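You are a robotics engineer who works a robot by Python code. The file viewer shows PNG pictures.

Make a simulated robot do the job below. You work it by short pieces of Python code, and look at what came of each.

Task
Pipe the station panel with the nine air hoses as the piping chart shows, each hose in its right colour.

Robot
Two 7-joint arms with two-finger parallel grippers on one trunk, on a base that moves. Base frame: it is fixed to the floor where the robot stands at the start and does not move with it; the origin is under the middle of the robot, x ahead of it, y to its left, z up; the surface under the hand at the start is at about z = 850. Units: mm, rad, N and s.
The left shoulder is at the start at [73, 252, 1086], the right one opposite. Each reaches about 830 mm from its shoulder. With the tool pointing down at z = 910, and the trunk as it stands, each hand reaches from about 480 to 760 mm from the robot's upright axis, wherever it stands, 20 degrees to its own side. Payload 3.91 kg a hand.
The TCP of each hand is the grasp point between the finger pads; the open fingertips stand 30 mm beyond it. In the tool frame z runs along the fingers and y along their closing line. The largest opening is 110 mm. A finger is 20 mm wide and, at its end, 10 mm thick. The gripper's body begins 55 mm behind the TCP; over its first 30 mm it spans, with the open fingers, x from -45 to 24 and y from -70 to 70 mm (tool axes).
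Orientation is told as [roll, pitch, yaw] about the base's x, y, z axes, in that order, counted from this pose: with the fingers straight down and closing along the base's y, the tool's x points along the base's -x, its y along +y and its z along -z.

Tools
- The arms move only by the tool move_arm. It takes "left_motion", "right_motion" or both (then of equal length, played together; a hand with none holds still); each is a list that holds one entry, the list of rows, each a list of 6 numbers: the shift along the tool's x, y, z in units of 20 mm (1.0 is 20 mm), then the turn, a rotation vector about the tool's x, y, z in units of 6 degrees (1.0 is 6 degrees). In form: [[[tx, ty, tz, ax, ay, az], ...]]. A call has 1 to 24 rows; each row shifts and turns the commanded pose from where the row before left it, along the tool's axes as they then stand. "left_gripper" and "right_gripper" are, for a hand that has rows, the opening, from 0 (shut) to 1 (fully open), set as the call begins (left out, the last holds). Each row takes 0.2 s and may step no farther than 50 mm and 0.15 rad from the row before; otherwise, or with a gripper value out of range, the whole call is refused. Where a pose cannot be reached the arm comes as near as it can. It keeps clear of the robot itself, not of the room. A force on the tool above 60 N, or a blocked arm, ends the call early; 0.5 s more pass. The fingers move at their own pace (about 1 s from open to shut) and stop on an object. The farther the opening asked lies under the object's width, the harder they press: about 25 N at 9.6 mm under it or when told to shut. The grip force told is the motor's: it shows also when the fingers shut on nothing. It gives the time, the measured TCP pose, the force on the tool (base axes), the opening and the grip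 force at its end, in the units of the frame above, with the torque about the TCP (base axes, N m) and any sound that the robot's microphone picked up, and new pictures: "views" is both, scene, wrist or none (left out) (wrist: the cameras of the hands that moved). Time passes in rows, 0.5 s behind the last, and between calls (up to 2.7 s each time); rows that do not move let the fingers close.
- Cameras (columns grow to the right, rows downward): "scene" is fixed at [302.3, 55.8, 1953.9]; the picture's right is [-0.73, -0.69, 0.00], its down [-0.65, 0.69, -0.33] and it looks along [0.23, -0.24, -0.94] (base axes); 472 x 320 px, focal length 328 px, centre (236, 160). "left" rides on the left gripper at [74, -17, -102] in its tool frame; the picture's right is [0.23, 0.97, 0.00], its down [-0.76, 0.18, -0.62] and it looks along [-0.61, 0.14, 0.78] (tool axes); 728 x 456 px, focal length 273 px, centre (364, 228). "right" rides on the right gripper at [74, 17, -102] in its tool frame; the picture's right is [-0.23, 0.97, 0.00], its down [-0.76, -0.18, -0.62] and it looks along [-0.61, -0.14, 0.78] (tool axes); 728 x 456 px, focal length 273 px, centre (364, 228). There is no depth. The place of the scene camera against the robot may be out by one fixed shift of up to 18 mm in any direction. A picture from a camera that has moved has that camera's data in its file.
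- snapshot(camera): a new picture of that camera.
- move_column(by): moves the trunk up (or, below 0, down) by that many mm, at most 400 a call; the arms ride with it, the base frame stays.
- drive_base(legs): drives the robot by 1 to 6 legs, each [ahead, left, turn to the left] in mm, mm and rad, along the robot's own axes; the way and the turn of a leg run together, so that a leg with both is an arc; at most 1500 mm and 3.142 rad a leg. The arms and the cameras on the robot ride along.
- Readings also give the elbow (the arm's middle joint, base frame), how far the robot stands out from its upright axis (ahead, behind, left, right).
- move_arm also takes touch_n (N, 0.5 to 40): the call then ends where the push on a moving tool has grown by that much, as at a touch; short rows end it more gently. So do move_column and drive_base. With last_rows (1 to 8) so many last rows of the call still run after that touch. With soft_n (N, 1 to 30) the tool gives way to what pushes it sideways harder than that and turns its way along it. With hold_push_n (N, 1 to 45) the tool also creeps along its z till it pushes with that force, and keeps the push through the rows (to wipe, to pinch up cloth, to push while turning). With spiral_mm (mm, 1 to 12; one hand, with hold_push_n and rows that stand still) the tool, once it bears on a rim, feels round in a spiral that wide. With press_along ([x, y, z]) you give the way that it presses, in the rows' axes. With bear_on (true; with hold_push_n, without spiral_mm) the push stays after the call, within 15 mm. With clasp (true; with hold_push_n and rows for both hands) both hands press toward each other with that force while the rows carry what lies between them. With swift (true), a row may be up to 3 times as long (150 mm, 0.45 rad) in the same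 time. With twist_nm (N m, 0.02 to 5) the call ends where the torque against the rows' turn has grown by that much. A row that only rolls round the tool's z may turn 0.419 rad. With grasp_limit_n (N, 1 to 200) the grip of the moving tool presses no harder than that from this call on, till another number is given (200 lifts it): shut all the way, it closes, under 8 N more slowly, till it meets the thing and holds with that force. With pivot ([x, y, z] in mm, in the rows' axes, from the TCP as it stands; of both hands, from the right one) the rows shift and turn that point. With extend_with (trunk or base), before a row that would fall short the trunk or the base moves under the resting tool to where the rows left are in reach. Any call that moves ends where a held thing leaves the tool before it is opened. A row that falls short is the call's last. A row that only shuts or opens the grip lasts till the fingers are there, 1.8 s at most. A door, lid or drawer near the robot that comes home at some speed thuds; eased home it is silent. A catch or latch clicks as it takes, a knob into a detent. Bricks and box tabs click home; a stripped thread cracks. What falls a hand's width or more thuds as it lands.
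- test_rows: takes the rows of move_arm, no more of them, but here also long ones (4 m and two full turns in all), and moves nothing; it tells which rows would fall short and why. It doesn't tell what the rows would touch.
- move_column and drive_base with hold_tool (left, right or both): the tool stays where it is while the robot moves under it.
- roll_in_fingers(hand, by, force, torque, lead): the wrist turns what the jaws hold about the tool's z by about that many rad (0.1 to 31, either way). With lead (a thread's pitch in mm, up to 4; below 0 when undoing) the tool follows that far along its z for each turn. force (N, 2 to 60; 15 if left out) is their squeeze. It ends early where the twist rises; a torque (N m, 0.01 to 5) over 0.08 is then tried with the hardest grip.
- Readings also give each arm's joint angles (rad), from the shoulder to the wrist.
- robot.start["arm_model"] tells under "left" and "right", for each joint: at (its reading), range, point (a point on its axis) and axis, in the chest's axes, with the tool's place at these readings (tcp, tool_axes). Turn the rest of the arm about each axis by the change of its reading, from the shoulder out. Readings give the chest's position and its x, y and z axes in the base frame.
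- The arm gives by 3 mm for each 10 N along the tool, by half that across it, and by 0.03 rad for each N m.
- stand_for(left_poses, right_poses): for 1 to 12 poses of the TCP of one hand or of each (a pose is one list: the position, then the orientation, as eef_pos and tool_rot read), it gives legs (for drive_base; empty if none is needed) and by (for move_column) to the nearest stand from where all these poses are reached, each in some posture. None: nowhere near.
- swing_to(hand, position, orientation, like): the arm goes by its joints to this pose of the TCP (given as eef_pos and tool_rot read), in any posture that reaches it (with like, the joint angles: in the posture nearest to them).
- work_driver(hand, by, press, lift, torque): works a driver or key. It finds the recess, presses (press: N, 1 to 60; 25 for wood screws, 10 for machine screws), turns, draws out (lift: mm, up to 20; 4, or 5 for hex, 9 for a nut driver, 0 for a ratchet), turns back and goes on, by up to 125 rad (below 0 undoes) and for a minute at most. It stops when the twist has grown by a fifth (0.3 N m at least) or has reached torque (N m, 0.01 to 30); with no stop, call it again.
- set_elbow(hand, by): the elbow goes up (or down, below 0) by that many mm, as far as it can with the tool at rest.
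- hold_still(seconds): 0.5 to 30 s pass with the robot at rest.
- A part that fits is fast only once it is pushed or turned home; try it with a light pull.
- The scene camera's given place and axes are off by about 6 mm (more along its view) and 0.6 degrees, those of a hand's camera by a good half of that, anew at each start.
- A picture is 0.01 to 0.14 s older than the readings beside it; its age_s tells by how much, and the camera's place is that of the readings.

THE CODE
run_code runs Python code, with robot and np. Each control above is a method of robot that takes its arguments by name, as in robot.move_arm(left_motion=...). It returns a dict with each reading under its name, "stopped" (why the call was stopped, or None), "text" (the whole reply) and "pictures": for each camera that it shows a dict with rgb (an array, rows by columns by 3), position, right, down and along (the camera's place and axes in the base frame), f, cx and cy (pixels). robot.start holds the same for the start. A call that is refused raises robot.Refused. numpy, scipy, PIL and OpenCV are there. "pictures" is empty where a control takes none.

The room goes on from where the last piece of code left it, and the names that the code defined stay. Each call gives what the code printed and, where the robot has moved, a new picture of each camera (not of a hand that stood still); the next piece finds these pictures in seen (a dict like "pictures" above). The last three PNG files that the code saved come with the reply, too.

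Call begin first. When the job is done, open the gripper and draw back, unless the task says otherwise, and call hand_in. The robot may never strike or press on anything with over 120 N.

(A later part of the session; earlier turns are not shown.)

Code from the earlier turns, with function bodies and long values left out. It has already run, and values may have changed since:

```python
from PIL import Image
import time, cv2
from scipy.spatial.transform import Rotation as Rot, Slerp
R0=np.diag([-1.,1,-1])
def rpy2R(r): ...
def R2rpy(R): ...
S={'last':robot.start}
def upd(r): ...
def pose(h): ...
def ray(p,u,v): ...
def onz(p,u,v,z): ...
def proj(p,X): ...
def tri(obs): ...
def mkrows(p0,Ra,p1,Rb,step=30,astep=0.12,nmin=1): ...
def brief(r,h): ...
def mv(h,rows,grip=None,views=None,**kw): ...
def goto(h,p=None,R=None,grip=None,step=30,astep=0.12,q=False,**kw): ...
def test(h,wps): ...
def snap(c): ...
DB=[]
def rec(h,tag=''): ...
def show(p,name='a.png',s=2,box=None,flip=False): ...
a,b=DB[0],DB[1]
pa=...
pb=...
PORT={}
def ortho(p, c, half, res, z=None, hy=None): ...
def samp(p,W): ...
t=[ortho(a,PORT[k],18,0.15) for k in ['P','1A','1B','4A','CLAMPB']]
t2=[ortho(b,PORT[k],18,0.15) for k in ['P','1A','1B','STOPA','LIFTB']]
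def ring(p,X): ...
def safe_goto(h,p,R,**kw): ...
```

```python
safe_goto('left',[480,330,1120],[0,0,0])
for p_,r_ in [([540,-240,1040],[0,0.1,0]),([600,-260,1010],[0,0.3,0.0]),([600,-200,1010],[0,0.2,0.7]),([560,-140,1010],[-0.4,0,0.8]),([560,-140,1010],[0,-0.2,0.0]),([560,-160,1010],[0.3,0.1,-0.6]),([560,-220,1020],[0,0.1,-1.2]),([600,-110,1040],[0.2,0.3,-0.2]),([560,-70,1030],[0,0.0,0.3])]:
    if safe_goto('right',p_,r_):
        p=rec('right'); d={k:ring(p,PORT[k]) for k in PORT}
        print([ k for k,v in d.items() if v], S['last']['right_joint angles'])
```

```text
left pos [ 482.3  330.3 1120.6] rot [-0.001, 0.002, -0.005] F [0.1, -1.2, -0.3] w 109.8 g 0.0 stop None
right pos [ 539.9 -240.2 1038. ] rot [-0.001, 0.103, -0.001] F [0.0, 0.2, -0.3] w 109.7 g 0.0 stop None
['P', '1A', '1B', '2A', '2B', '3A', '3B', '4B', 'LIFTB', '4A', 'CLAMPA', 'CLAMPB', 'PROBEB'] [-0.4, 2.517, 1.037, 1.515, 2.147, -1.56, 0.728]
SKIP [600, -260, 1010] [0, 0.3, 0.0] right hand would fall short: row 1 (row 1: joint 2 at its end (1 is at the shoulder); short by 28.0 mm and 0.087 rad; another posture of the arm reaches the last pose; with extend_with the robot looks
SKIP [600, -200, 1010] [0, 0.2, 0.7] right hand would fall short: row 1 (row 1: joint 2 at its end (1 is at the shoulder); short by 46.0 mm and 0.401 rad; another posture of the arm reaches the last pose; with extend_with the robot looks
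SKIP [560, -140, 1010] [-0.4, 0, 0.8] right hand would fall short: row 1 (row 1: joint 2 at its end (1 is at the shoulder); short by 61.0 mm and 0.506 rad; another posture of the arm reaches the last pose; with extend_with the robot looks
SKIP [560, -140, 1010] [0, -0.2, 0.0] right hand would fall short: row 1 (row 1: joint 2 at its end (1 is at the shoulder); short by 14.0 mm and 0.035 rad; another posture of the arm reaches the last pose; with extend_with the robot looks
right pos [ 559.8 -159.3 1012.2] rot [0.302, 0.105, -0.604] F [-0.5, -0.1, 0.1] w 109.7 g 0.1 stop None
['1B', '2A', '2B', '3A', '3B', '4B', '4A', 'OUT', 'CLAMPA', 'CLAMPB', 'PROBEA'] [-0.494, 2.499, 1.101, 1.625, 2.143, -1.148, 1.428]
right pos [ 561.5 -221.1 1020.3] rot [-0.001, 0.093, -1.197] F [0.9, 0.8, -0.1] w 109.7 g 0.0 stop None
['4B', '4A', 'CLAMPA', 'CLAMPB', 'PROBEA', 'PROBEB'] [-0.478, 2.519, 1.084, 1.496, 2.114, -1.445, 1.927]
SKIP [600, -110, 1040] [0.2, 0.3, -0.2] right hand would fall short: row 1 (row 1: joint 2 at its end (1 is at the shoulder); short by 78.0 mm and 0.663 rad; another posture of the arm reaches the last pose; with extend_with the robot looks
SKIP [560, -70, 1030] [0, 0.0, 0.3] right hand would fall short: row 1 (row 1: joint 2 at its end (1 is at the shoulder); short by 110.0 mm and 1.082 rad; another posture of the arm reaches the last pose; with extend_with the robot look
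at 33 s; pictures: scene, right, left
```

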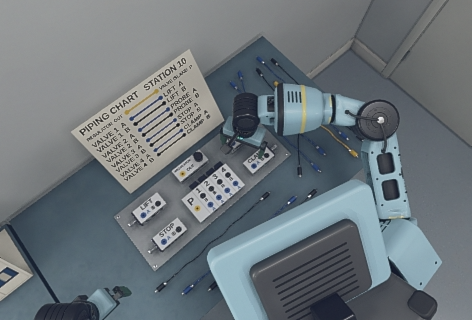

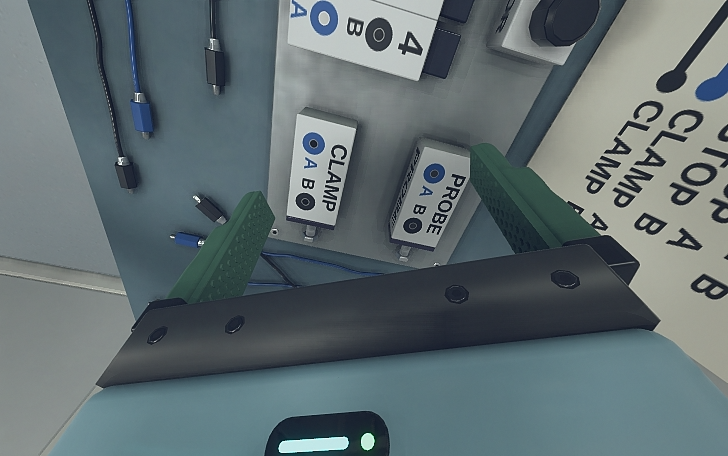

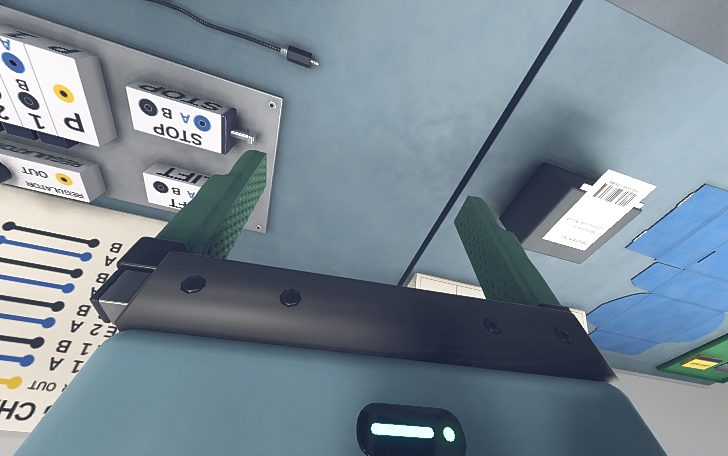

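```python
AM=robot.start['arm_model']
def chest():
    r=S['last'];return np.array(r['chest position'],float),np.array(r['chest axes'],float).T
def rodr(a,t):
    K=np.array([[0,-a[2],a[1]],[a[2],0,-a[0]],[-a[1],a[0],0]]);return np.eye(3)+np.sin(t)*K+(1-np.cos(t))*K@K
AMn={h:dict(at=np.array(m['at']),rng=np.array(m['range']),pt=np.array(m['point']),ax=np.array(m['axis'])/np.linalg.norm(m['axis'],axis=1)[:,None],tcp=np.array(m['tcp']),ta=Rot.from_matrix(np.array(m['tool_axes']).T).as_matrix()) for h,m in AM.items()}
def fk(h,q,ch=None):
    m=AMn[h];t,R=ch or chest();t=t.copy();R=R.copy();pts=[];axs=[]
    for i in range(7):
        pts.append(R@m['pt'][i]+t);axs.append(R@m['ax'][i])
        Q=rodr(m['ax'][i],q[i]-m['at'][i]);t=t+R@(m['pt'][i]-Q@m['pt'][i]);R=R@Q
    return R@m['tcp']+t,R@m['ta'],np.array(pts),np.array(axs)
def qnow(h): return np.array(S['last'][h+'_joint angles'])
for h in('left','right'):
    p,R,pts,_=fk(h,qnow(h));print(p,pose(h)[0],R2rpy(R),S['last'][h+'_tool_rot'],pts[3],S['last'][h+'_elbow']);print(pts)
print(chest())
q=qnow('left');print(fk('right',q)[0],R2rpy(fk('right',q)[1]),fk('left',q)[0],R2rpy(fk('left',q)[1]))
print(fk('left',np.zeros(7),(np.zeros(3),np.eye(3))));print(fk('right',np.zeros(7),(np.zeros(3),np.eye(3))))
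print(S['last']['text'])
```

```text
[ 482.82  331.58 1120.27] [ 482.   330.3 1120.5] [-0.    0.   -0.01] [-0.001, 0.002, -0.005] [ 262.89  509.49 1187.79] [260.9, 505.3, 1186.6]
[[  74.09  183.   1086.68]
 [  74.09  253.   1086.68]
 [ 124.26  335.07 1113.44]
 [ 262.89  509.49 1187.79]
 [ 345.14  468.04 1233.34]
 [ 483.33  331.54 1310.25]
 [ 483.22  331.55 1255.32]]
[ 562.43 -219.38 1021.34] [ 561.6 -221.1 1020.2] [-0.    0.09 -1.2 ] [-0.001, 0.093, -1.197] [ 324.17 -423.47 1225.79] [321.0, -422.0, 1225.6]
[[  74.09 -181.   1086.68]
 [  74.09 -251.   1086.68]
 [ 142.94 -309.18 1129.55]
 [ 324.17 -423.47 1225.79]
 [ 415.42 -376.49 1229.82]
 [ 568.86 -236.03 1210.5 ]
 [ 567.02 -231.23 1155.76]]
(array([  56.9,    1. , 1096.9]), array([[ 0.86,  0.  ,  0.51],
       [ 0.  ,  1.  ,  0.  ],
       [-0.51,  0.  ,  0.86]]))
[ 482.68 -329.47 1120.2 ] [0.   0.   0.01] [ 482.82  331.58 1120.27] [-0.    0.   -0.01]
(array([  19.94,  252.03, -829.95]), array([[-1.,  0., -0.],
       [ 0.,  1., -0.],
       [ 0., -0., -1.]]), array([[  20.  ,  182.  ,    0.  ],
       [  20.  ,  252.  ,    0.  ],
       [  19.98,  251.99,  -99.84],
       [  49.98,  251.94, -332.79],
       [  19.94,  252.02, -431.05],
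       [  19.99,  252.03, -639.96],
       [  19.96,  251.99, -694.89]]), array([[ 0., -1.,  0.],
       [ 1.,  0., -0.],
       [ 0., -0.,  1.],
       [ 0., -1.,  0.],
       [ 0.,  0.,  1.],
       [ 0., -1.,  0.],
       [ 0.,  0.,  1.]]))
(array([  19.87, -252.  , -829.92]), array([[-1., -0., -0.],
       [-0.,  1.,  0.],
       [ 0.,  0., -1.]]), array([[  20.  , -182.  ,    0.  ],
       [  20.  , -252.  ,    0.  ],
       [  19.97, -252.03,  -99.81],
       [  49.95, -252.03, -332.77],
       [  19.92, -252.02, -431.  ],
       [  19.89, -252.05, -639.91],
       [  19.92, -252.08, -694.9 ]]), array([[ 0., -1.,  0.],
       [-1.,  0.,  0.],
       [-0., -0., -1.],
       [-0., -1.,  0.],
       [-0., -0., -1.],
       [ 0., -1.,  0.],
       [-0.,  0., -1.]]))
clock: 33.2
left_eef_pos: [482.0, 330.3, 1120.5]
left_tool_rot: [-0.001, 0.002, -0.005]
left_ft_force: [-1.2, 0.0, 0.1]
left_mean force: [0.28, -0.14, 0.21]
left_ft_torque: [-0.01, -0.03, 0.02]
left_gripper_width: 109.8
left_finger_force: 0.1
left_joint angles: [2.597, 0.965, -1.557, 1.677, -1.23, 1.95, -2.367]
left_elbow: [260.9, 505.3, 1186.6]
right_eef_pos: [561.6, -221.1, 1020.2]
right_tool_rot: [-0.001, 0.093, -1.197]
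right_ft_force: [0.0, 0.2, 0.9]
right_mean force: [-0.08, 0.07, 0.17]
right_ft_torque: [0.0, 0.01, 0.04]
right_gripper_width: 109.7
right_finger_force: 0.1
right_joint angles: [-0.478, 2.519, 1.084, 1.496, 2.114, -1.445, 1.927]
right_elbow: [321.0, -422.0, 1225.6]
trunk travel left (down, up): [-350.0, 164.0]
robot x, y, heading: [-0.4, -2.9, 0.001]
stands out: [633.0, 306.0, 576.0, 505.0]
chest position: [56.9, 1.0, 1096.9]
chest axes: [[0.8597, 0.0, -0.5108], [0.0, 1.0, 0.0], [0.5108, 0.0, 0.8597]]
at 33 s; pictures: none, as the robot has not moved
```

```python
RNG=AMn['left']['rng']
MIR=np.diag([1.,-1,1])
_e=np.array([30.,0,-332.8]);_w=np.array([0,0,-640.])
_q4=np.linspace(0.19,2.6,500);_d=np.array([np.linalg.norm(_e+rodr([0,-1,0],t)@(_w-_e)) for t in _q4])
def wrap_in(q):
    q=(q+np.pi)%(2*np.pi)-np.pi
    return q
def ik_all(h,p,R,ch=None,n=72):
    t,C=ch or chest()
    p=C.T@(np.array(p,float)-t);R=C.T@R
    if h=='right': p=MIR@p;R=MIR@R@MIR
    W=p-190*R[:,2]-np.array([20,252,0]);d=np.linalg.norm(W)
    if d>_d[0] or d<_d[-1]:return np.zeros((0,7)),np.zeros((0,3)),np.zeros(0)
    q4=np.interp(-d,-_d,_q4);R4=rodr([0,-1,0],q4);w=_e+R4@(_w-_e);w/=np.linalg.norm(w);u=W/d
    c=np.cross(w,u);Rb=Rot.from_rotvec(c/np.linalg.norm(c)*np.arctan2(np.linalg.norm(c),w@u))
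    sw=np.linspace(-np.pi,np.pi,n,endpoint=False)
    Rs=Rot.from_rotvec(np.outer(sw,u))*Rb
    e1=Rs.as_euler('YXZ');s1=np.c_[-e1[:,0],e1[:,1],e1[:,2]];s2=np.c_[s1[:,0]+np.pi,np.pi-s1[:,1],s1[:,2]+np.pi]
    Rw=(Rs*Rot.from_matrix(R4)).inv()*Rot.from_matrix(R@R0.T)
    e2=Rw.as_euler('ZYZ');w1=np.c_[e2[:,0],-e2[:,1],e2[:,2]];w2=np.c_[w1[:,0]+np.pi,-w1[:,1],w1[:,2]+np.pi]
    el=Rs.apply(_e)+[20,252,0]
    if h=='right':el=el@MIR
    el=el@C.T+t
    Q=np.vstack([np.c_[s,np.full(n,q4),w_] for s in(s1,s2) for w_ in(w1,w2)]);Q=wrap_in(Q);E=np.vstack([el]*4)
    m=np.minimum(Q-RNG[:,0],RNG[:,1]-Q).min(1);ok=m>0
    return Q[ok],E[ok],m[ok]
import warnings;warnings.filterwarnings('ignore')
Q,E,m=ik_all('right',*pose('right'));i=np.linalg.norm(Q-qnow('right'),axis=1).argmin();print(Q[i],qnow('right'),E[i])
Q,E,m=ik_all('right',[560,-300,1100],rpy2R([0,0,0]),n=24)
for q,e,mm in zip(Q,E,m):print(q,e.round(),round(mm,2))
```

```text
[-0.47  2.52  1.06  1.5   2.13 -1.43  1.92] [-0.48  2.52  1.08  1.5   2.11 -1.45  1.93] [ 322.68 -423.51 1228.47]
[ 2.38  0.75 -1.38  1.4   1.72 -1.98  0.7 ] [ 326. -457. 1164.] 0.03
[ 2.61  0.75 -1.74  1.4   1.9  -1.81  0.65] [ 307. -457. 1208.] 0.2
[ 2.81  0.7  -2.08  1.4   2.08 -1.65  0.58] [ 291. -445. 1251.] 0.16
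[ 2.38  0.75 -1.38  1.4  -1.42  1.98 -2.45] [ 326. -457. 1164.] 0.03
[ 2.61  0.75 -1.74  1.4  -1.24  1.81 -2.49] [ 307. -457. 1208.] 0.2
[ 2.81  0.7  -2.08  1.4  -1.06  1.65 -2.56] [ 291. -445. 1251.] 0.16
[-0.76  2.39  1.76  1.4   1.72 -1.98  0.7 ] [ 326. -457. 1164.] 0.03
[-0.54  2.39  1.4   1.4   1.9  -1.81  0.65] [ 307. -457. 1208.] 0.18
[-0.33  2.44  1.06  1.4   2.08 -1.65  0.58] [ 291. -445. 1251.] 0.12
[-0.17  2.54  0.76  1.4   2.28 -1.51  0.48] [ 277. -422. 1290.] 0.02
[-0.76  2.39  1.76  1.4  -1.42  1.98 -2.45] [ 326. -457. 1164.] 0.03
[-0.54  2.39  1.4   1.4  -1.24  1.81 -2.49] [ 307. -457. 1208.] 0.18
[-0.33  2.44  1.06  1.4  -1.06  1.65 -2.56] [ 291. -445. 1251.] 0.12
[-0.17  2.54  0.76  1.4  -0.86  1.51 -2.66] [ 277. -422. 1290.] 0.02
at 33 s; pictures: none, as the robot has not moved
```

```python
safe_goto('right',[400,-560,1130],[0,0,-0.4]);print(qnow('right'))
Q,E,m=ik_all('right',*pose('right'),n=24)
for q,e,mm in zip(Q,E,m):print(q,e.round(),round(mm,2))
```

```text
right pos [ 399.8 -560.4 1130.9] rot [0.0, -0.001, -0.403] F [-0.7, 0.3, -0.3] w 109.7 g 0.0 stop None
[ 0.27  1.84  0.72  1.51  1.83 -2.01  0.54]
[ 2.94 -0.04  1.82  1.51 -2.42 -1.48 -0.91] [ 303. -267. 1327.] 0.02
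[ 2.77 -0.06  1.62  1.51 -2.23 -1.61 -1.04] [ 337. -260. 1290.] 0.19
[ 2.6  -0.05  1.41  1.51 -2.06 -1.77 -1.14] [ 365. -263. 1247.] 0.24
[ 2.44 -0.01  1.21  1.51 -1.89 -1.94 -1.22] [ 385. -276. 1202.] 0.07
[ 2.94 -0.04  1.82  1.51  0.72  1.48  2.23] [ 303. -267. 1327.] 0.02
[ 2.77 -0.06  1.62  1.51  0.91  1.61  2.1 ] [ 337. -260. 1290.] 0.19
[ 2.6  -0.05  1.41  1.51  1.08  1.77  2.  ] [ 365. -263. 1247.] 0.24
[ 2.44 -0.01  1.21  1.51  1.25  1.94  1.92] [ 385. -276. 1202.] 0.07
[ 0.49  1.96  0.35  1.51  1.96 -1.87  0.48] [ 108. -555. 1219.] 0.14
[ 0.57  2.13  0.08  1.51  2.12 -1.71  0.39] [  98. -532. 1264.] 0.3
[ 0.57  2.3  -0.11  1.51  2.3  -1.56  0.28] [  97. -501. 1305.] 0.27
[ 0.52  2.47 -0.28  1.51  2.5  -1.43  0.14] [ 107. -464. 1340.] 0.1
[ 0.49  1.96  0.35  1.51 -1.18  1.87 -2.66] [ 108. -555. 1219.] 0.14
[ 0.57  2.13  0.08  1.51 -1.02  1.71 -2.75] [  98. -532. 1264.] 0.25
[ 0.57  2.3  -0.11  1.51 -0.84  1.56 -2.86] [  97. -501. 1305.] 0.14
[ 0.52  2.47 -0.28  1.51 -0.64  1.43 -3.  ] [ 107. -464. 1340.] 0.01
at 37 s; pictures: scene, right
```

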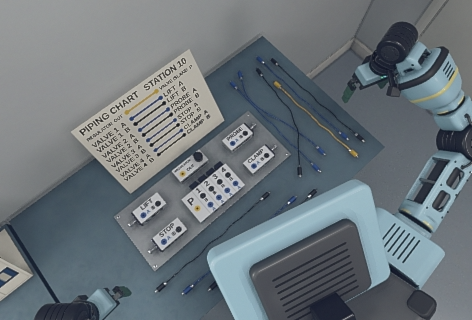

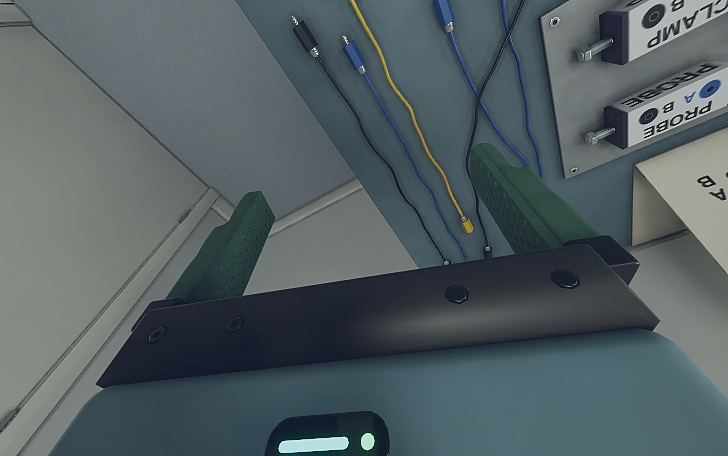

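```python
def jpath(h,q0,q1,n=11):
    for s in np.linspace(0,1,n):
        p,R,pts,_=fk(h,q0+(q1-q0)*s);print(round(s,1),p.round(),'elb',pts[3].round(),'wr',pts[5].round())
tp=[520,-380,1150]
Q,E,m=ik_all('right',tp,rpy2R([0,0,0]))
sel=(Q[:,0]>1.5)&(Q[:,5]<0)&(Q[:,2]<0);i=np.where(sel)[0][m[sel].argmax()];print(Q[i],m[i])
jpath('right',qnow('right'),Q[i])
qt=Q[i]
```

```text
[ 2.82  0.89 -1.87  1.39  1.96 -1.91  0.5 ] 0.1015053174244529
0.0 [ 399. -558. 1131.] elb [ 123. -566. 1183.] wr [ 399. -558. 1321.]
0.1 [ 379. -583. 1105.] elb [ 101. -576. 1155.] wr [ 375. -603. 1294.]
0.2 [ 374. -591. 1073.] elb [  94. -582. 1123.] wr [ 367. -632. 1258.]
0.3 [ 384. -581. 1041.] elb [ 103. -583. 1093.] wr [ 377. -642. 1221.]
0.4 [ 408. -557. 1019.] elb [ 125. -580. 1071.] wr [ 404. -632. 1194.]
0.5 [ 438. -521. 1011.] elb [ 157. -573. 1061.] wr [ 440. -605. 1182.]
0.6 [ 468. -480. 1018.] elb [ 193. -562. 1067.] wr [ 477. -563. 1188.]
0.7 [ 494. -440. 1038.] elb [ 226. -548. 1090.] wr [ 508. -514. 1212.]
0.8 [ 511. -407. 1067.] elb [ 251. -531. 1127.] wr [ 526. -462. 1248.]
0.9 [ 520. -386. 1105.] elb [ 261. -512. 1175.] wr [ 530. -416. 1292.]
1.0 [ 520. -380. 1150.] elb [ 255. -492. 1228.] wr [ 520. -380. 1340.]
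at 37 s; pictures: none, as the robot has not moved
```

```python
try:
    r=upd(robot.swing_to(hand='right',position=tp,orientation=[0,0,0],like=[float(x) for x in qt]));brief(r,'right');print(qnow('right'))
except robot.Refused as e: print('refused',e)
```

```text
right pos [ 520.9 -380.  1150.6] rot [0.004, -0.004, -0.001] F [0.2, 0.9, 0.8] w 109.7 g 0.1 stop None
[ 2.8   0.9  -1.84  1.39  1.94 -1.92  0.51]
at 43 s; pictures: scene, right
```

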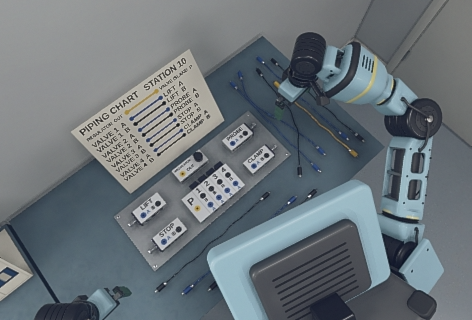

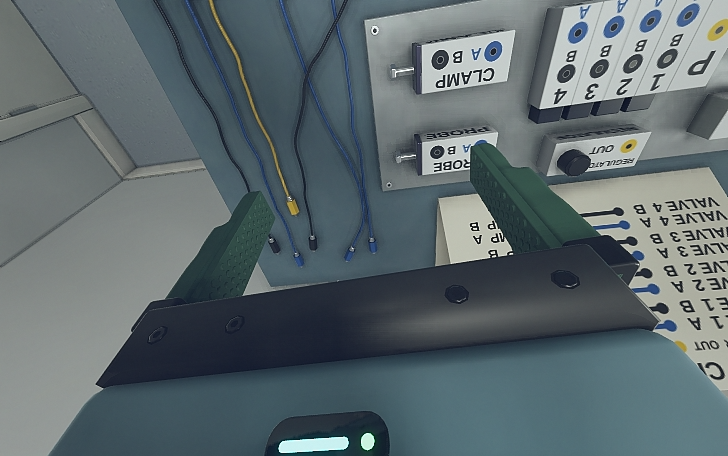

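```python
for p_,r_ in [([600,-260,1010],[0,0.3,0.0]),([600,-200,1010],[0,0.2,0.7]),([560,-140,1010],[-0.4,0,0.8]),([560,-140,1010],[0,-0.2,0.0]),([600,-110,1040],[0.2,0.3,-0.2]),([560,-70,1030],[0,0.0,0.3]),([580,-240,1000],[-0.3,-0.1,0.3])]:
    if safe_goto('right',p_,r_,q=True):
        p=rec('right'); d={k:ring(p,PORT[k]) for k in PORT}
        print([ k for k,v in d.items() if v])
from scipy.optimize import least_squares
def camcorr(p,x):
    # x: shift (tool frame, mm), rotvec (tool frame)
    R=p['R'];q=dict(p);Q=R@Rot.from_rotvec(x[3:6]).as_matrix()@R.T
    q['position']=p['position']+R@x[:3]
    for k in('right','down','along'):q[k]=Q@p[k]
    if len(x)>6:q['f']=p['f']*(1+x[6])
    return q
OBS=[(i,k,v[0]) for i,p in enumerate(DB) for k in PORT for v in [ring(p,PORT[k])] if v]
keys=list(PORT)
def res(x,usef=False):
    c={'left':x[0:7],'right':x[7:14]};X=x[14:].reshape(-1,3)
    cams=[camcorr(p,c[p['hand']] if usef else c[p['hand']][:6]) for p in DB]
    return np.concatenate([proj(cams[i],X[keys.index(k)])-uv for i,k,uv in OBS])
x0=np.r_[np.zeros(14),np.array([PORT[k] for k in keys]).ravel()]
print(len(OBS),res(x0).std())
for uf in(True,False):
    s=least_squares(res,x0,args=(uf,),loss='soft_l1',f_scale=0.3);print(res(s.x,uf).std(),np.round(s.x[:7],4).tolist(),np.round(s.x[7:14],4).tolist())
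X=s.x[14:].reshape(-1,3)
for k,x in zip(keys,X):print(k,x)
rr=res(s.x).reshape(-1,2)
for i in range(len(DB)):
    e=np.array([r for r,o in zip(rr,OBS) if o[0]==i]);print(i,DB[i]['hand'],len(e),e.mean(0),e.std(0))
```

```text
['2B', '3A', '3B', '4B', '4A', 'OUT', 'CLAMPA', 'CLAMPB', 'PROBEA', 'PROBEB']
['P', '1A', '2A', '3A', '4B', 'STOPB', '4A', 'CLAMPA', 'PROBEA', 'PROBEB']
['2A', '3A', '3B', '4B', '4A', 'OUT', 'PROBEA', 'PROBEB']
['P', '1B', '2A', '2B', '3A', '3B', '4B', 'LIFTB', '4A', 'CLAMPA', 'CLAMPB', 'PROBEA', 'PROBEB']
['P', '1A', '1B', '2A', '2B', '3A', '3B', '4B', 'LIFTB', '4A', 'OUT', 'CLAMPA', 'CLAMPB', 'LIFTA']
['P', '1A', '1B', '2A', '2B', '3A', '3B', '4B', 'STOPA', 'STOPB', '4A', 'OUT', 'CLAMPA', 'CLAMPB', 'PROBEA']
['2B', '3A', '3B', '4B', '4A', 'PROBEA', 'PROBEB']
202 2.726479661472777
0.7908849710005729 [1.397, -2.1168, 1.0548, 0.0, -0.0066, -0.003, -0.0132] [-3.4231, -0.1889, 3.3429, 0.0047, 0.0025, -0.0041, -0.0065]
0.8032751192402633 [2.9899, -2.7608, -0.8242, -0.0006, -0.0065, -0.0035, 6.6168] [-2.6576, -0.0998, 2.5804, 0.0043, 0.0025, -0.0042, 1.6981]
P [551.05   0.46 891.94]
1A [529.53 -37.56 891.84]
1B [568.09 -41.14 892.36]
2A [526.52 -73.29 891.99]
2B [564.96 -76.81 892.57]
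3A [ 523.34 -108.72  892.21]
3B [ 561.86 -112.4   892.8 ]
4B [ 558.78 -148.12  892.91]
STOPA [550.9  146.4  891.44]
STOPB [546.09  88.65 891.32]
LIFTB [655.99  79.19 890.43]
4A [ 520.2  -144.57  892.56]
OUT [671.   -46.13 892.39]
CLAMPA [ 517.41 -231.39  892.8 ]
CLAMPB [ 512.2  -288.89  893.04]
PROBEA [ 626.6  -241.14  892.84]
PROBEB [ 621.41 -298.71  892.97]
LIFTA [660.27 137.04 890.84]
0 left 14 [0.12 0.55] [0.47 0.27]
1 left 12 [-1.9   0.43] [1.23 0.25]
2 left 9 [0.81 0.71] [0.37 0.65]
3 left 10 [-0.99 -1.47] [0.32 0.2 ]
4 left 10 [ 0.1  -0.01] [0.13 0.15]
5 left 11 [ 0.73 -0.38] [0.63 0.39]
6 left 7 [-0.68  0.14] [0.11 0.34]
7 left 7 [-1.27 -0.02] [0.35 0.33]
8 left 15 [ 0.99 -0.89] [0.36 0.43]
9 right 13 [0.34 0.87] [0.19 0.17]
10 right 11 [0.13 0.41] [0.25 0.23]
11 right 6 [-0.46  0.26] [0.26 0.32]
12 right 10 [-0.29 -0.38] [0.11 0.2 ]
13 right 10 [-0.15 -0.12] [0.13 0.24]
14 right 8 [ 0.84 -0.27] [0.23 0.19]
15 right 13 [ 0.25 -0.16] [0.18 0.14]
16 right 14 [0.15 0.2 ] [0.25 0.2 ]
17 right 15 [-0.3  -1.53] [0.19 0.25]
18 right 7 [-0.3   0.93] [0.29 0.22]
at 58 s; pictures: scene, right
```

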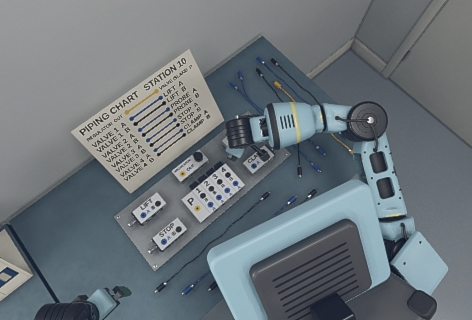

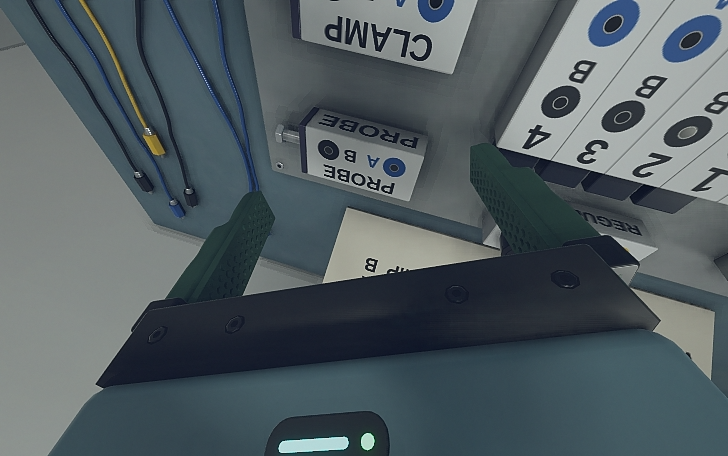

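```python
nv=len(DB)
OI=np.array([o[0] for o in OBS]);OK_=np.array([keys.index(o[1]) for o in OBS]);OUV=np.array([o[2] for o in OBS])
def res2(x,split=False):
    c={'left':x[0:6],'right':x[6:12]};z=x[12];XY=x[13:13+36].reshape(-1,2);pv=x[49:].reshape(-1,6)
    X=np.c_[XY,np.full(18,z)];out=[]
    for i,p in enumerate(DB[:nv]):
        q=camcorr(p,c[p['hand']]+pv[i]);s=OI==i
        out.append((proj(q,X[OK_[s]])-OUV[s]).ravel())
    out=np.concatenate(out)
    if split:return out,pv
    return np.r_[out/0.15,(pv/np.array([.7,.7,.7,.002,.002,.002])).ravel(),x[:12]/np.array([3,3,3,.006,.006,.006]*2)]
x0=np.r_[np.zeros(12),892,X[:,:2].ravel(),np.zeros(6*nv)]
s2=least_squares(res2,x0,x_scale='jac');o,pv=res2(s2.x,True)
print(o.std(),np.round(pv.std(0),4).tolist());print(np.round(s2.x[:13],4).tolist())
cov=np.linalg.inv(s2.jac.T@s2.jac);print(np.round(np.sqrt(np.diag(cov))[:15],4).tolist())
CAL={'left':s2.x[:6].copy(),'right':s2.x[6:12].copy()}
ZP=s2.x[12]
PORT={k:np.r_[xy,ZP] for k,xy in zip(keys,s2.x[13:49].reshape(-1,2))}
for k in PORT:print(k,PORT[k])
def look(h,tag=''):
    p=rec(h,tag);p['q']=qnow(h);p['chest']=chest()
    return camcorr(p,CAL[h])
```

```text
0.03176046694986127 [0.4018, 0.4335, 0.5937, 0.0008, 0.0006, 0.0008]
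[2.0747, -2.8422, -1.1084, -0.0012, -0.003, -0.0, -1.9316, -0.7758, 2.5206, 0.0018, 0.0004, -0.0037, 892.5598]
[0.4634, 0.4174, 0.8358, 0.0009, 0.0011, 0.0016, 0.4565, 0.4012, 0.8207, 0.0009, 0.001, 0.0016, 0.8188, 0.388, 0.3852]
P [551.1    0.45 892.56]
1A [529.57 -37.62 892.56]
1B [568.27 -41.13 892.56]
2A [526.34 -73.36 892.56]
2B [565.06 -76.86 892.56]
3A [ 523.13 -108.99  892.56]
3B [ 561.83 -112.49  892.56]
4B [ 558.58 -148.24  892.56]
STOPA [551.14 145.51 892.56]
STOPB [545.93  87.98 892.56]
LIFTB [655.09  78.11 892.56]
4A [ 519.9  -144.74  892.56]
OUT [670.85 -46.43 892.56]
CLAMPA [ 517.04 -231.61  892.56]
CLAMPB [ 511.82 -289.16  892.56]
PROBEA [ 626.21 -241.48  892.56]
PROBEB [ 620.99 -299.05  892.56]
LIFTA [660.33 135.66 892.56]
at 58 s; pictures: none, as the robot has not moved
```

```python
def grid(img,c,half,res,hy=None,step=50):
    hy=hy or half;img=img.copy()
    for x in np.arange(np.ceil((c[0]-half)/step)*step,c[0]+half,step):
        r=int(round((c[0]+half-x)/res));cv2.line(img,(0,r),(12,r),(255,255,0),1);cv2.putText(img,str(int(x)),(14,r+4),0,0.4,(255,255,0),1)
        for y in np.arange(np.ceil((c[1]-hy)/step)*step,c[1]+hy,step):
            cc=int(round((c[1]+hy-y)/res));cv2.drawMarker(img,(cc,r),(255,60,60),cv2.MARKER_CROSS,5,1)
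    for y in np.arange(np.ceil((c[1]-hy)/step)*step,c[1]+hy,step):
        cc=int(round((c[1]+hy-y)/res));cv2.line(img,(cc,0),(cc,12),(255,255,0),1);cv2.putText(img,str(int(y)),(cc-14,24),0,0.4,(255,255,0),1)
    return img
def osave(p,c,half,res,name='a.png',hy=None,step=50):
    Image.fromarray(grid(ortho(p,c,half,res,hy=hy),c,half,res,hy,step)).save(name)
safe_goto('right',[560,-500,1100],[0,0,0],q=True)
safe_goto('right',[660,-500,1050],[0,0.25,0],q=True);s1=look('right');osave(s1,[680,-500,856],180,0.4,'a.png',hy=220)
safe_goto('right',[400,-480,1050],[0,0.25,0],q=True);s2_=look('right');osave(s2_,[420,-480,856],200,0.4,'b.png',hy=220)
```

```text
SKIP [660, -500, 1050] [0, 0.25, 0] right hand would fall short: row 1 (row 1: the arm is stretched; short by 52.0 mm and 0.122 rad; no clear posture reaches the last pose from here; it does with the base 200.0 mm ahead and 0.0 to the l
SKIP [400, -480, 1050] [0, 0.25, 0] right hand would fall short: row 1 (row 1: joint 1, 6 at its end (1 is at the shoulder); short by 6.0 mm and 0.017 rad; another posture of the arm reaches the last pose; with extend_with the robot loo
at 61 s; pictures: scene, right, a.png, b.png
```

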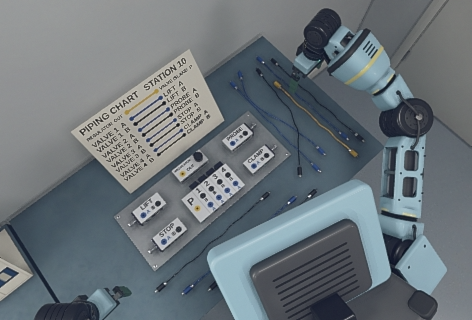

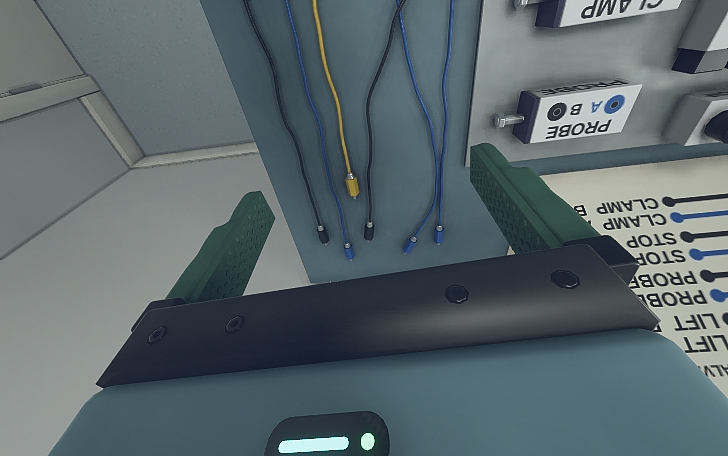

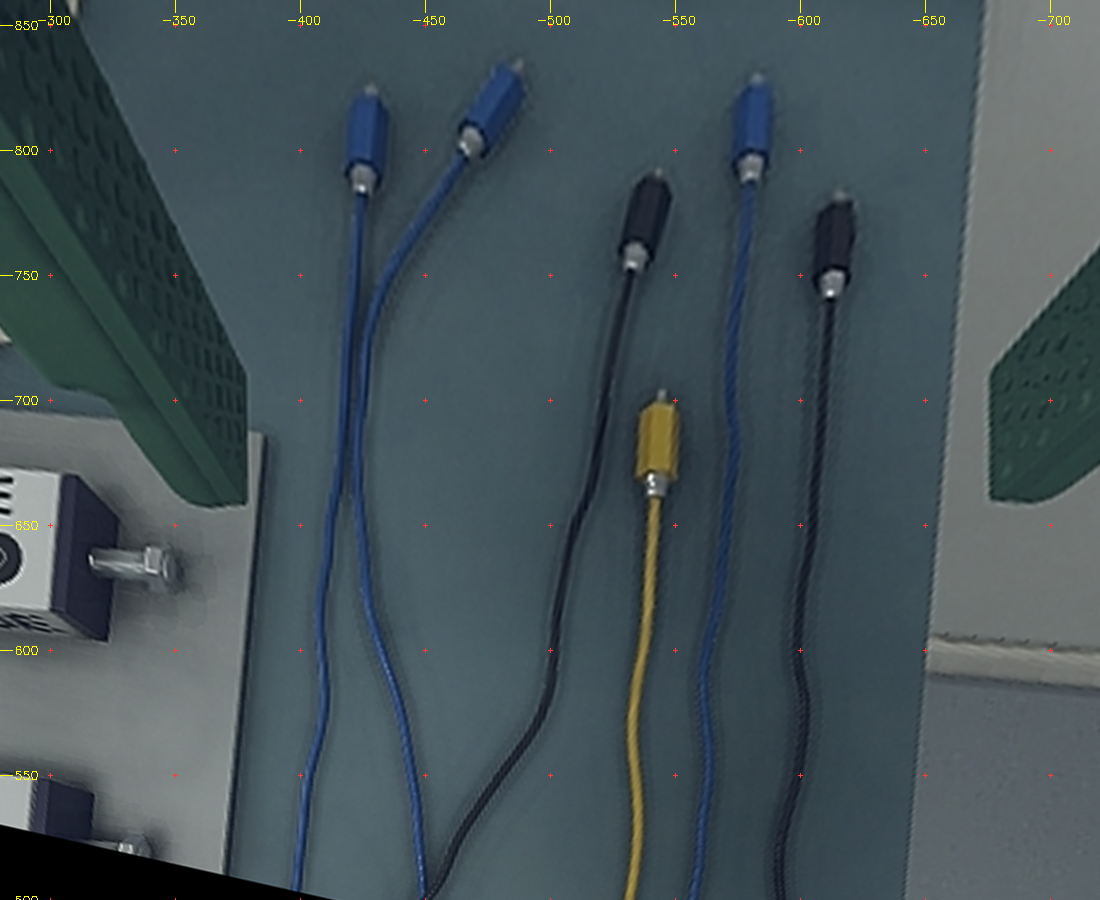

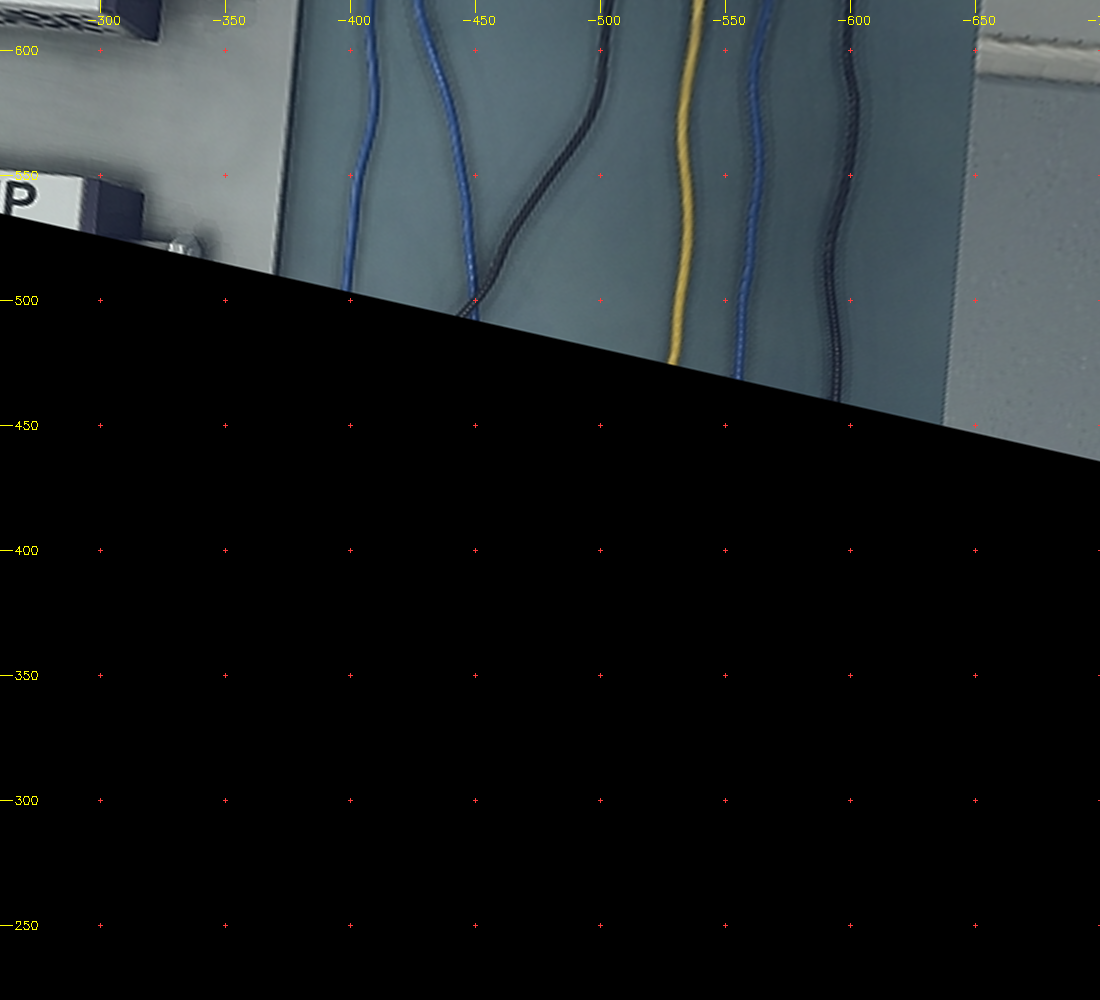

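```python
safe_goto('right',[450,-470,1040],[0,0,0],q=True)
safe_goto('right',[340,-450,1010],[0,-0.05,-0.2],q=True);s2_=look('right');osave(s2_,[420,-450,857],170,0.4,'a.png',hy=220)
safe_goto('right',[420,-170,1030],[0,0.05,0],q=True);s3=look('right');osave(s3,[420,-150,857],170,0.4,'b.png',hy=250)
safe_goto('right',[450,-400,1080],[0,0,0],q=True)
safe_goto('left',[400,200,1030],[0,0.0,0],q=True);s4=look('left');osave(s4,[440,150,857],170,0.4,'c.png',hy=250)
```

```text
at 71 s; pictures: scene, right, left, a.png, b.png, c.png
```

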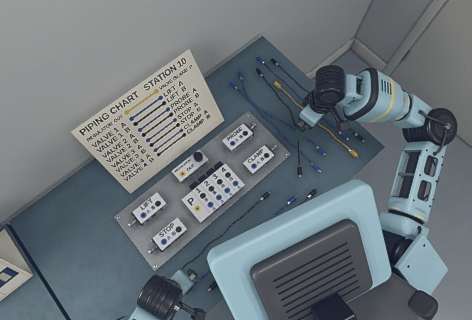

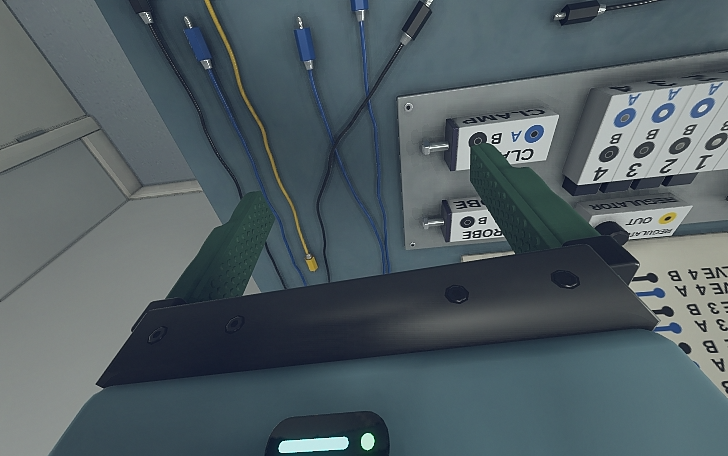

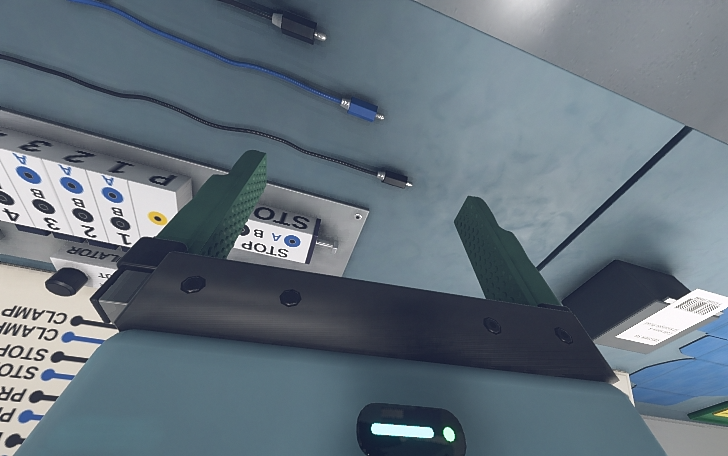

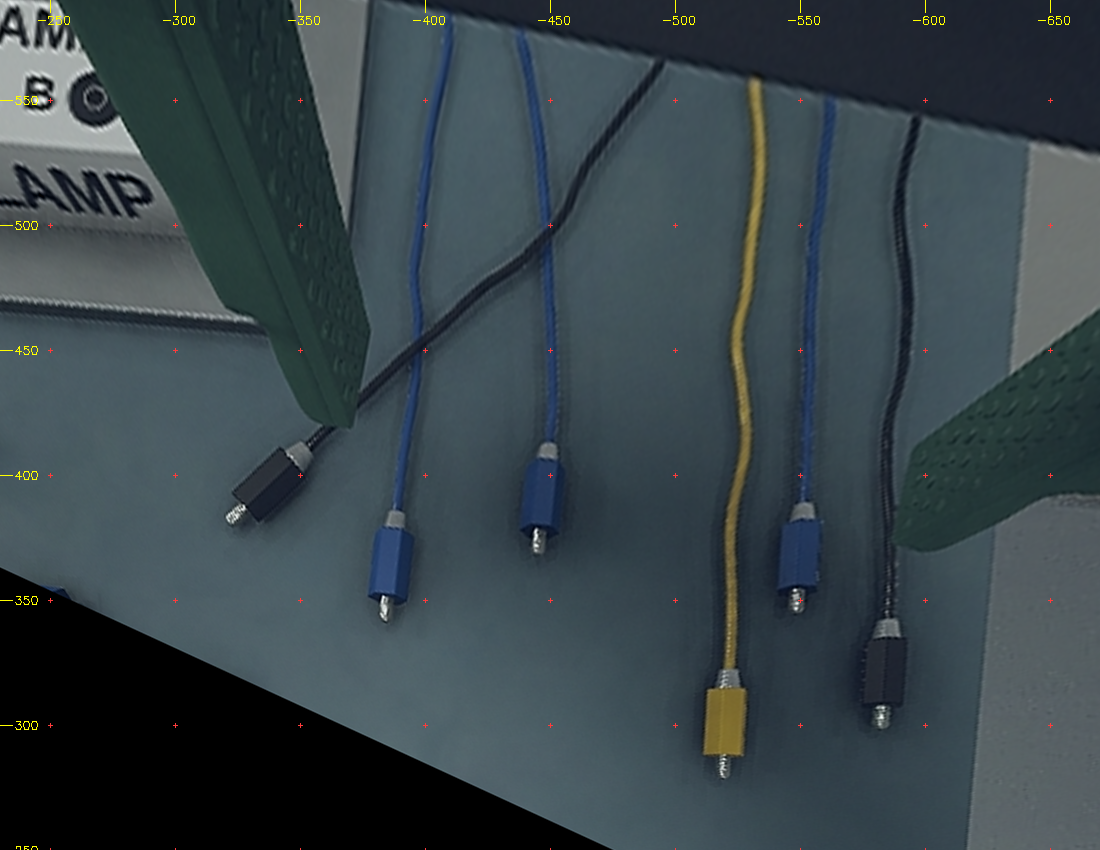

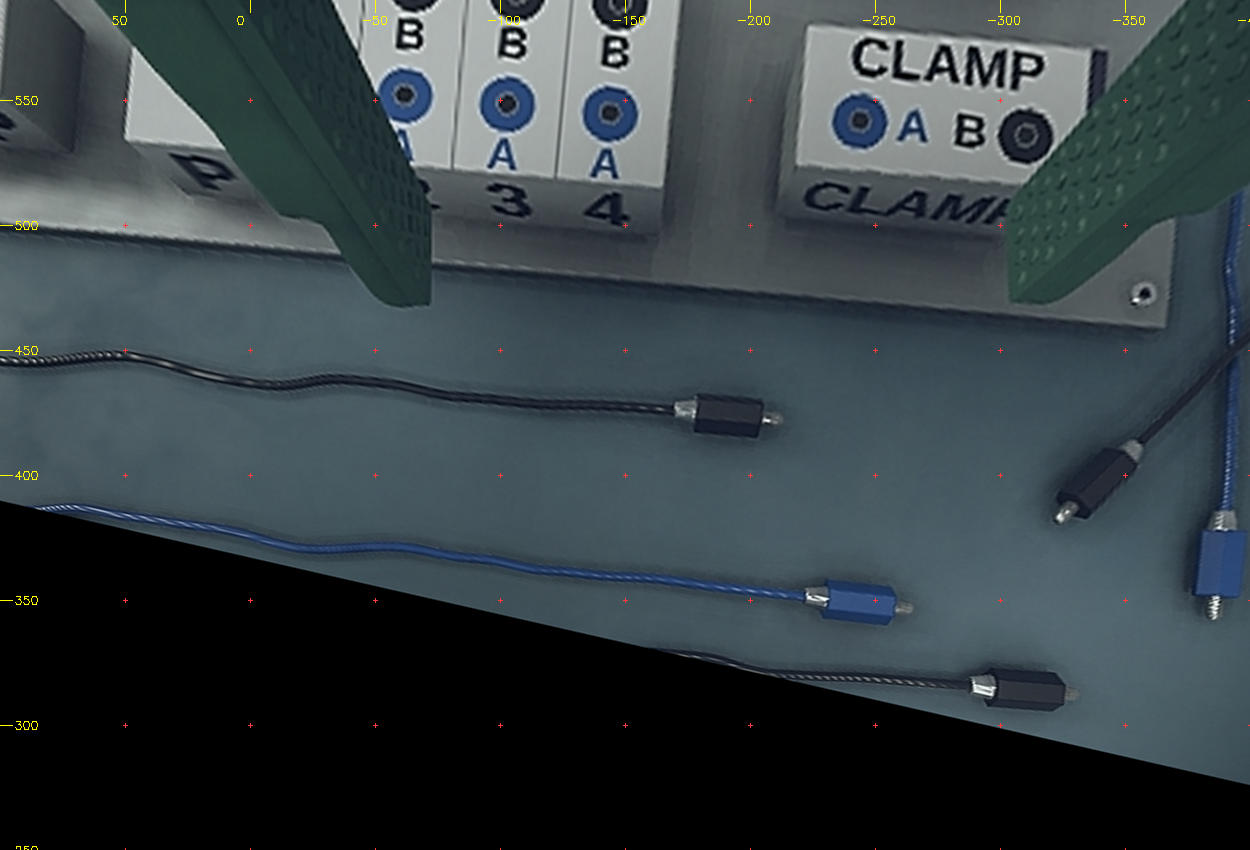

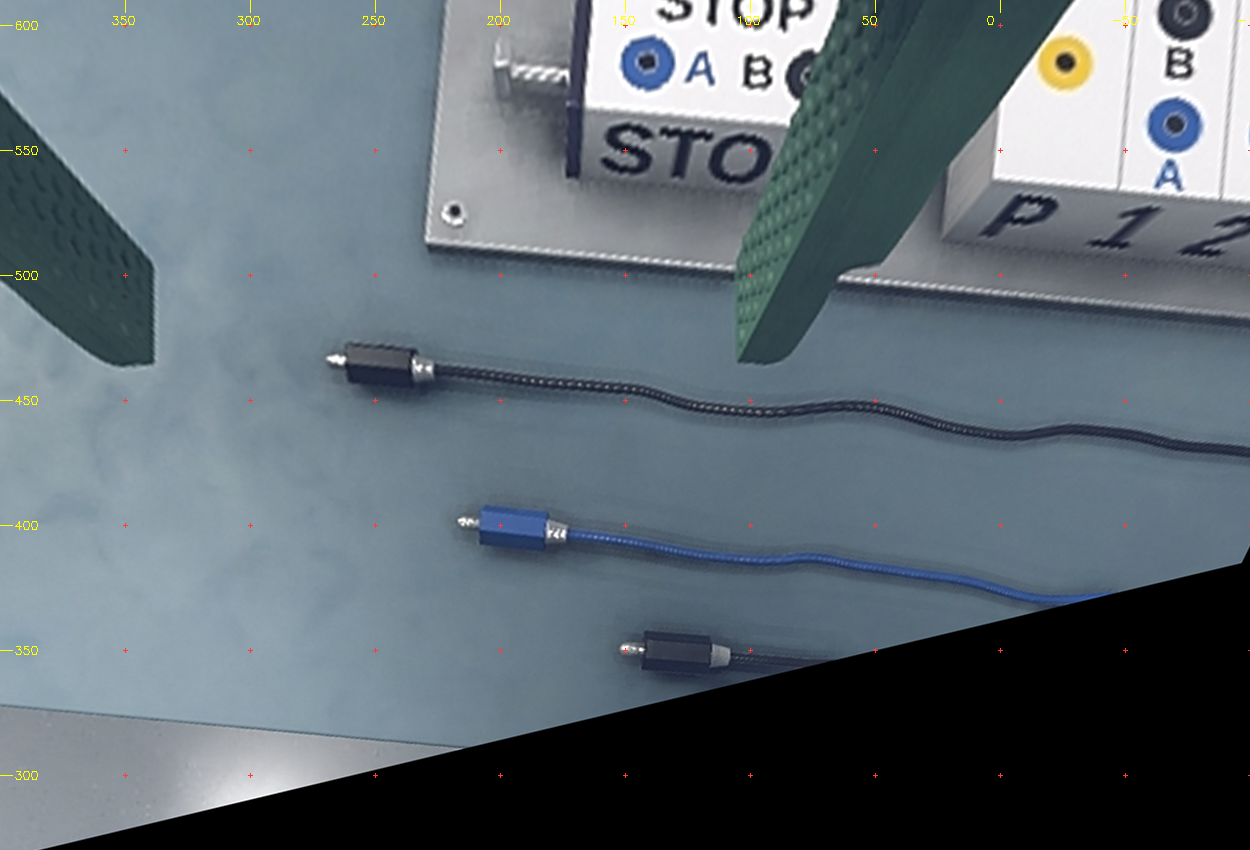

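```python
for by in (80,80):
    r=upd(robot.move_column(by=by));print(r['chest position'],r['chest axes'],r['trunk travel left (down, up)'],r['left_eef_pos'],r['stands out'],r['stopped'])
```

```text
[35.0, -0.0, 1183.4] [[0.9225, 0.0, -0.3861], [0.0, 1.0, 0.0001], [0.3861, -0.0001, 0.9225]] [-434.0, 80.0] [400.4, 199.7, 1108.1] [505.0, 280.0, 539.0, 613.0] None
[-16.4, 0.4, 1262.1] [[0.9929, 0.0, -0.1189], [0.0, 1.0, 0.0], [0.1189, 0.0, 0.9929]] [-514.0, 0.0] [401.3, 199.8, 1186.4] [506.0, 280.0, 523.0, 590.0] None
at 74 s; pictures: scene, right, left
```

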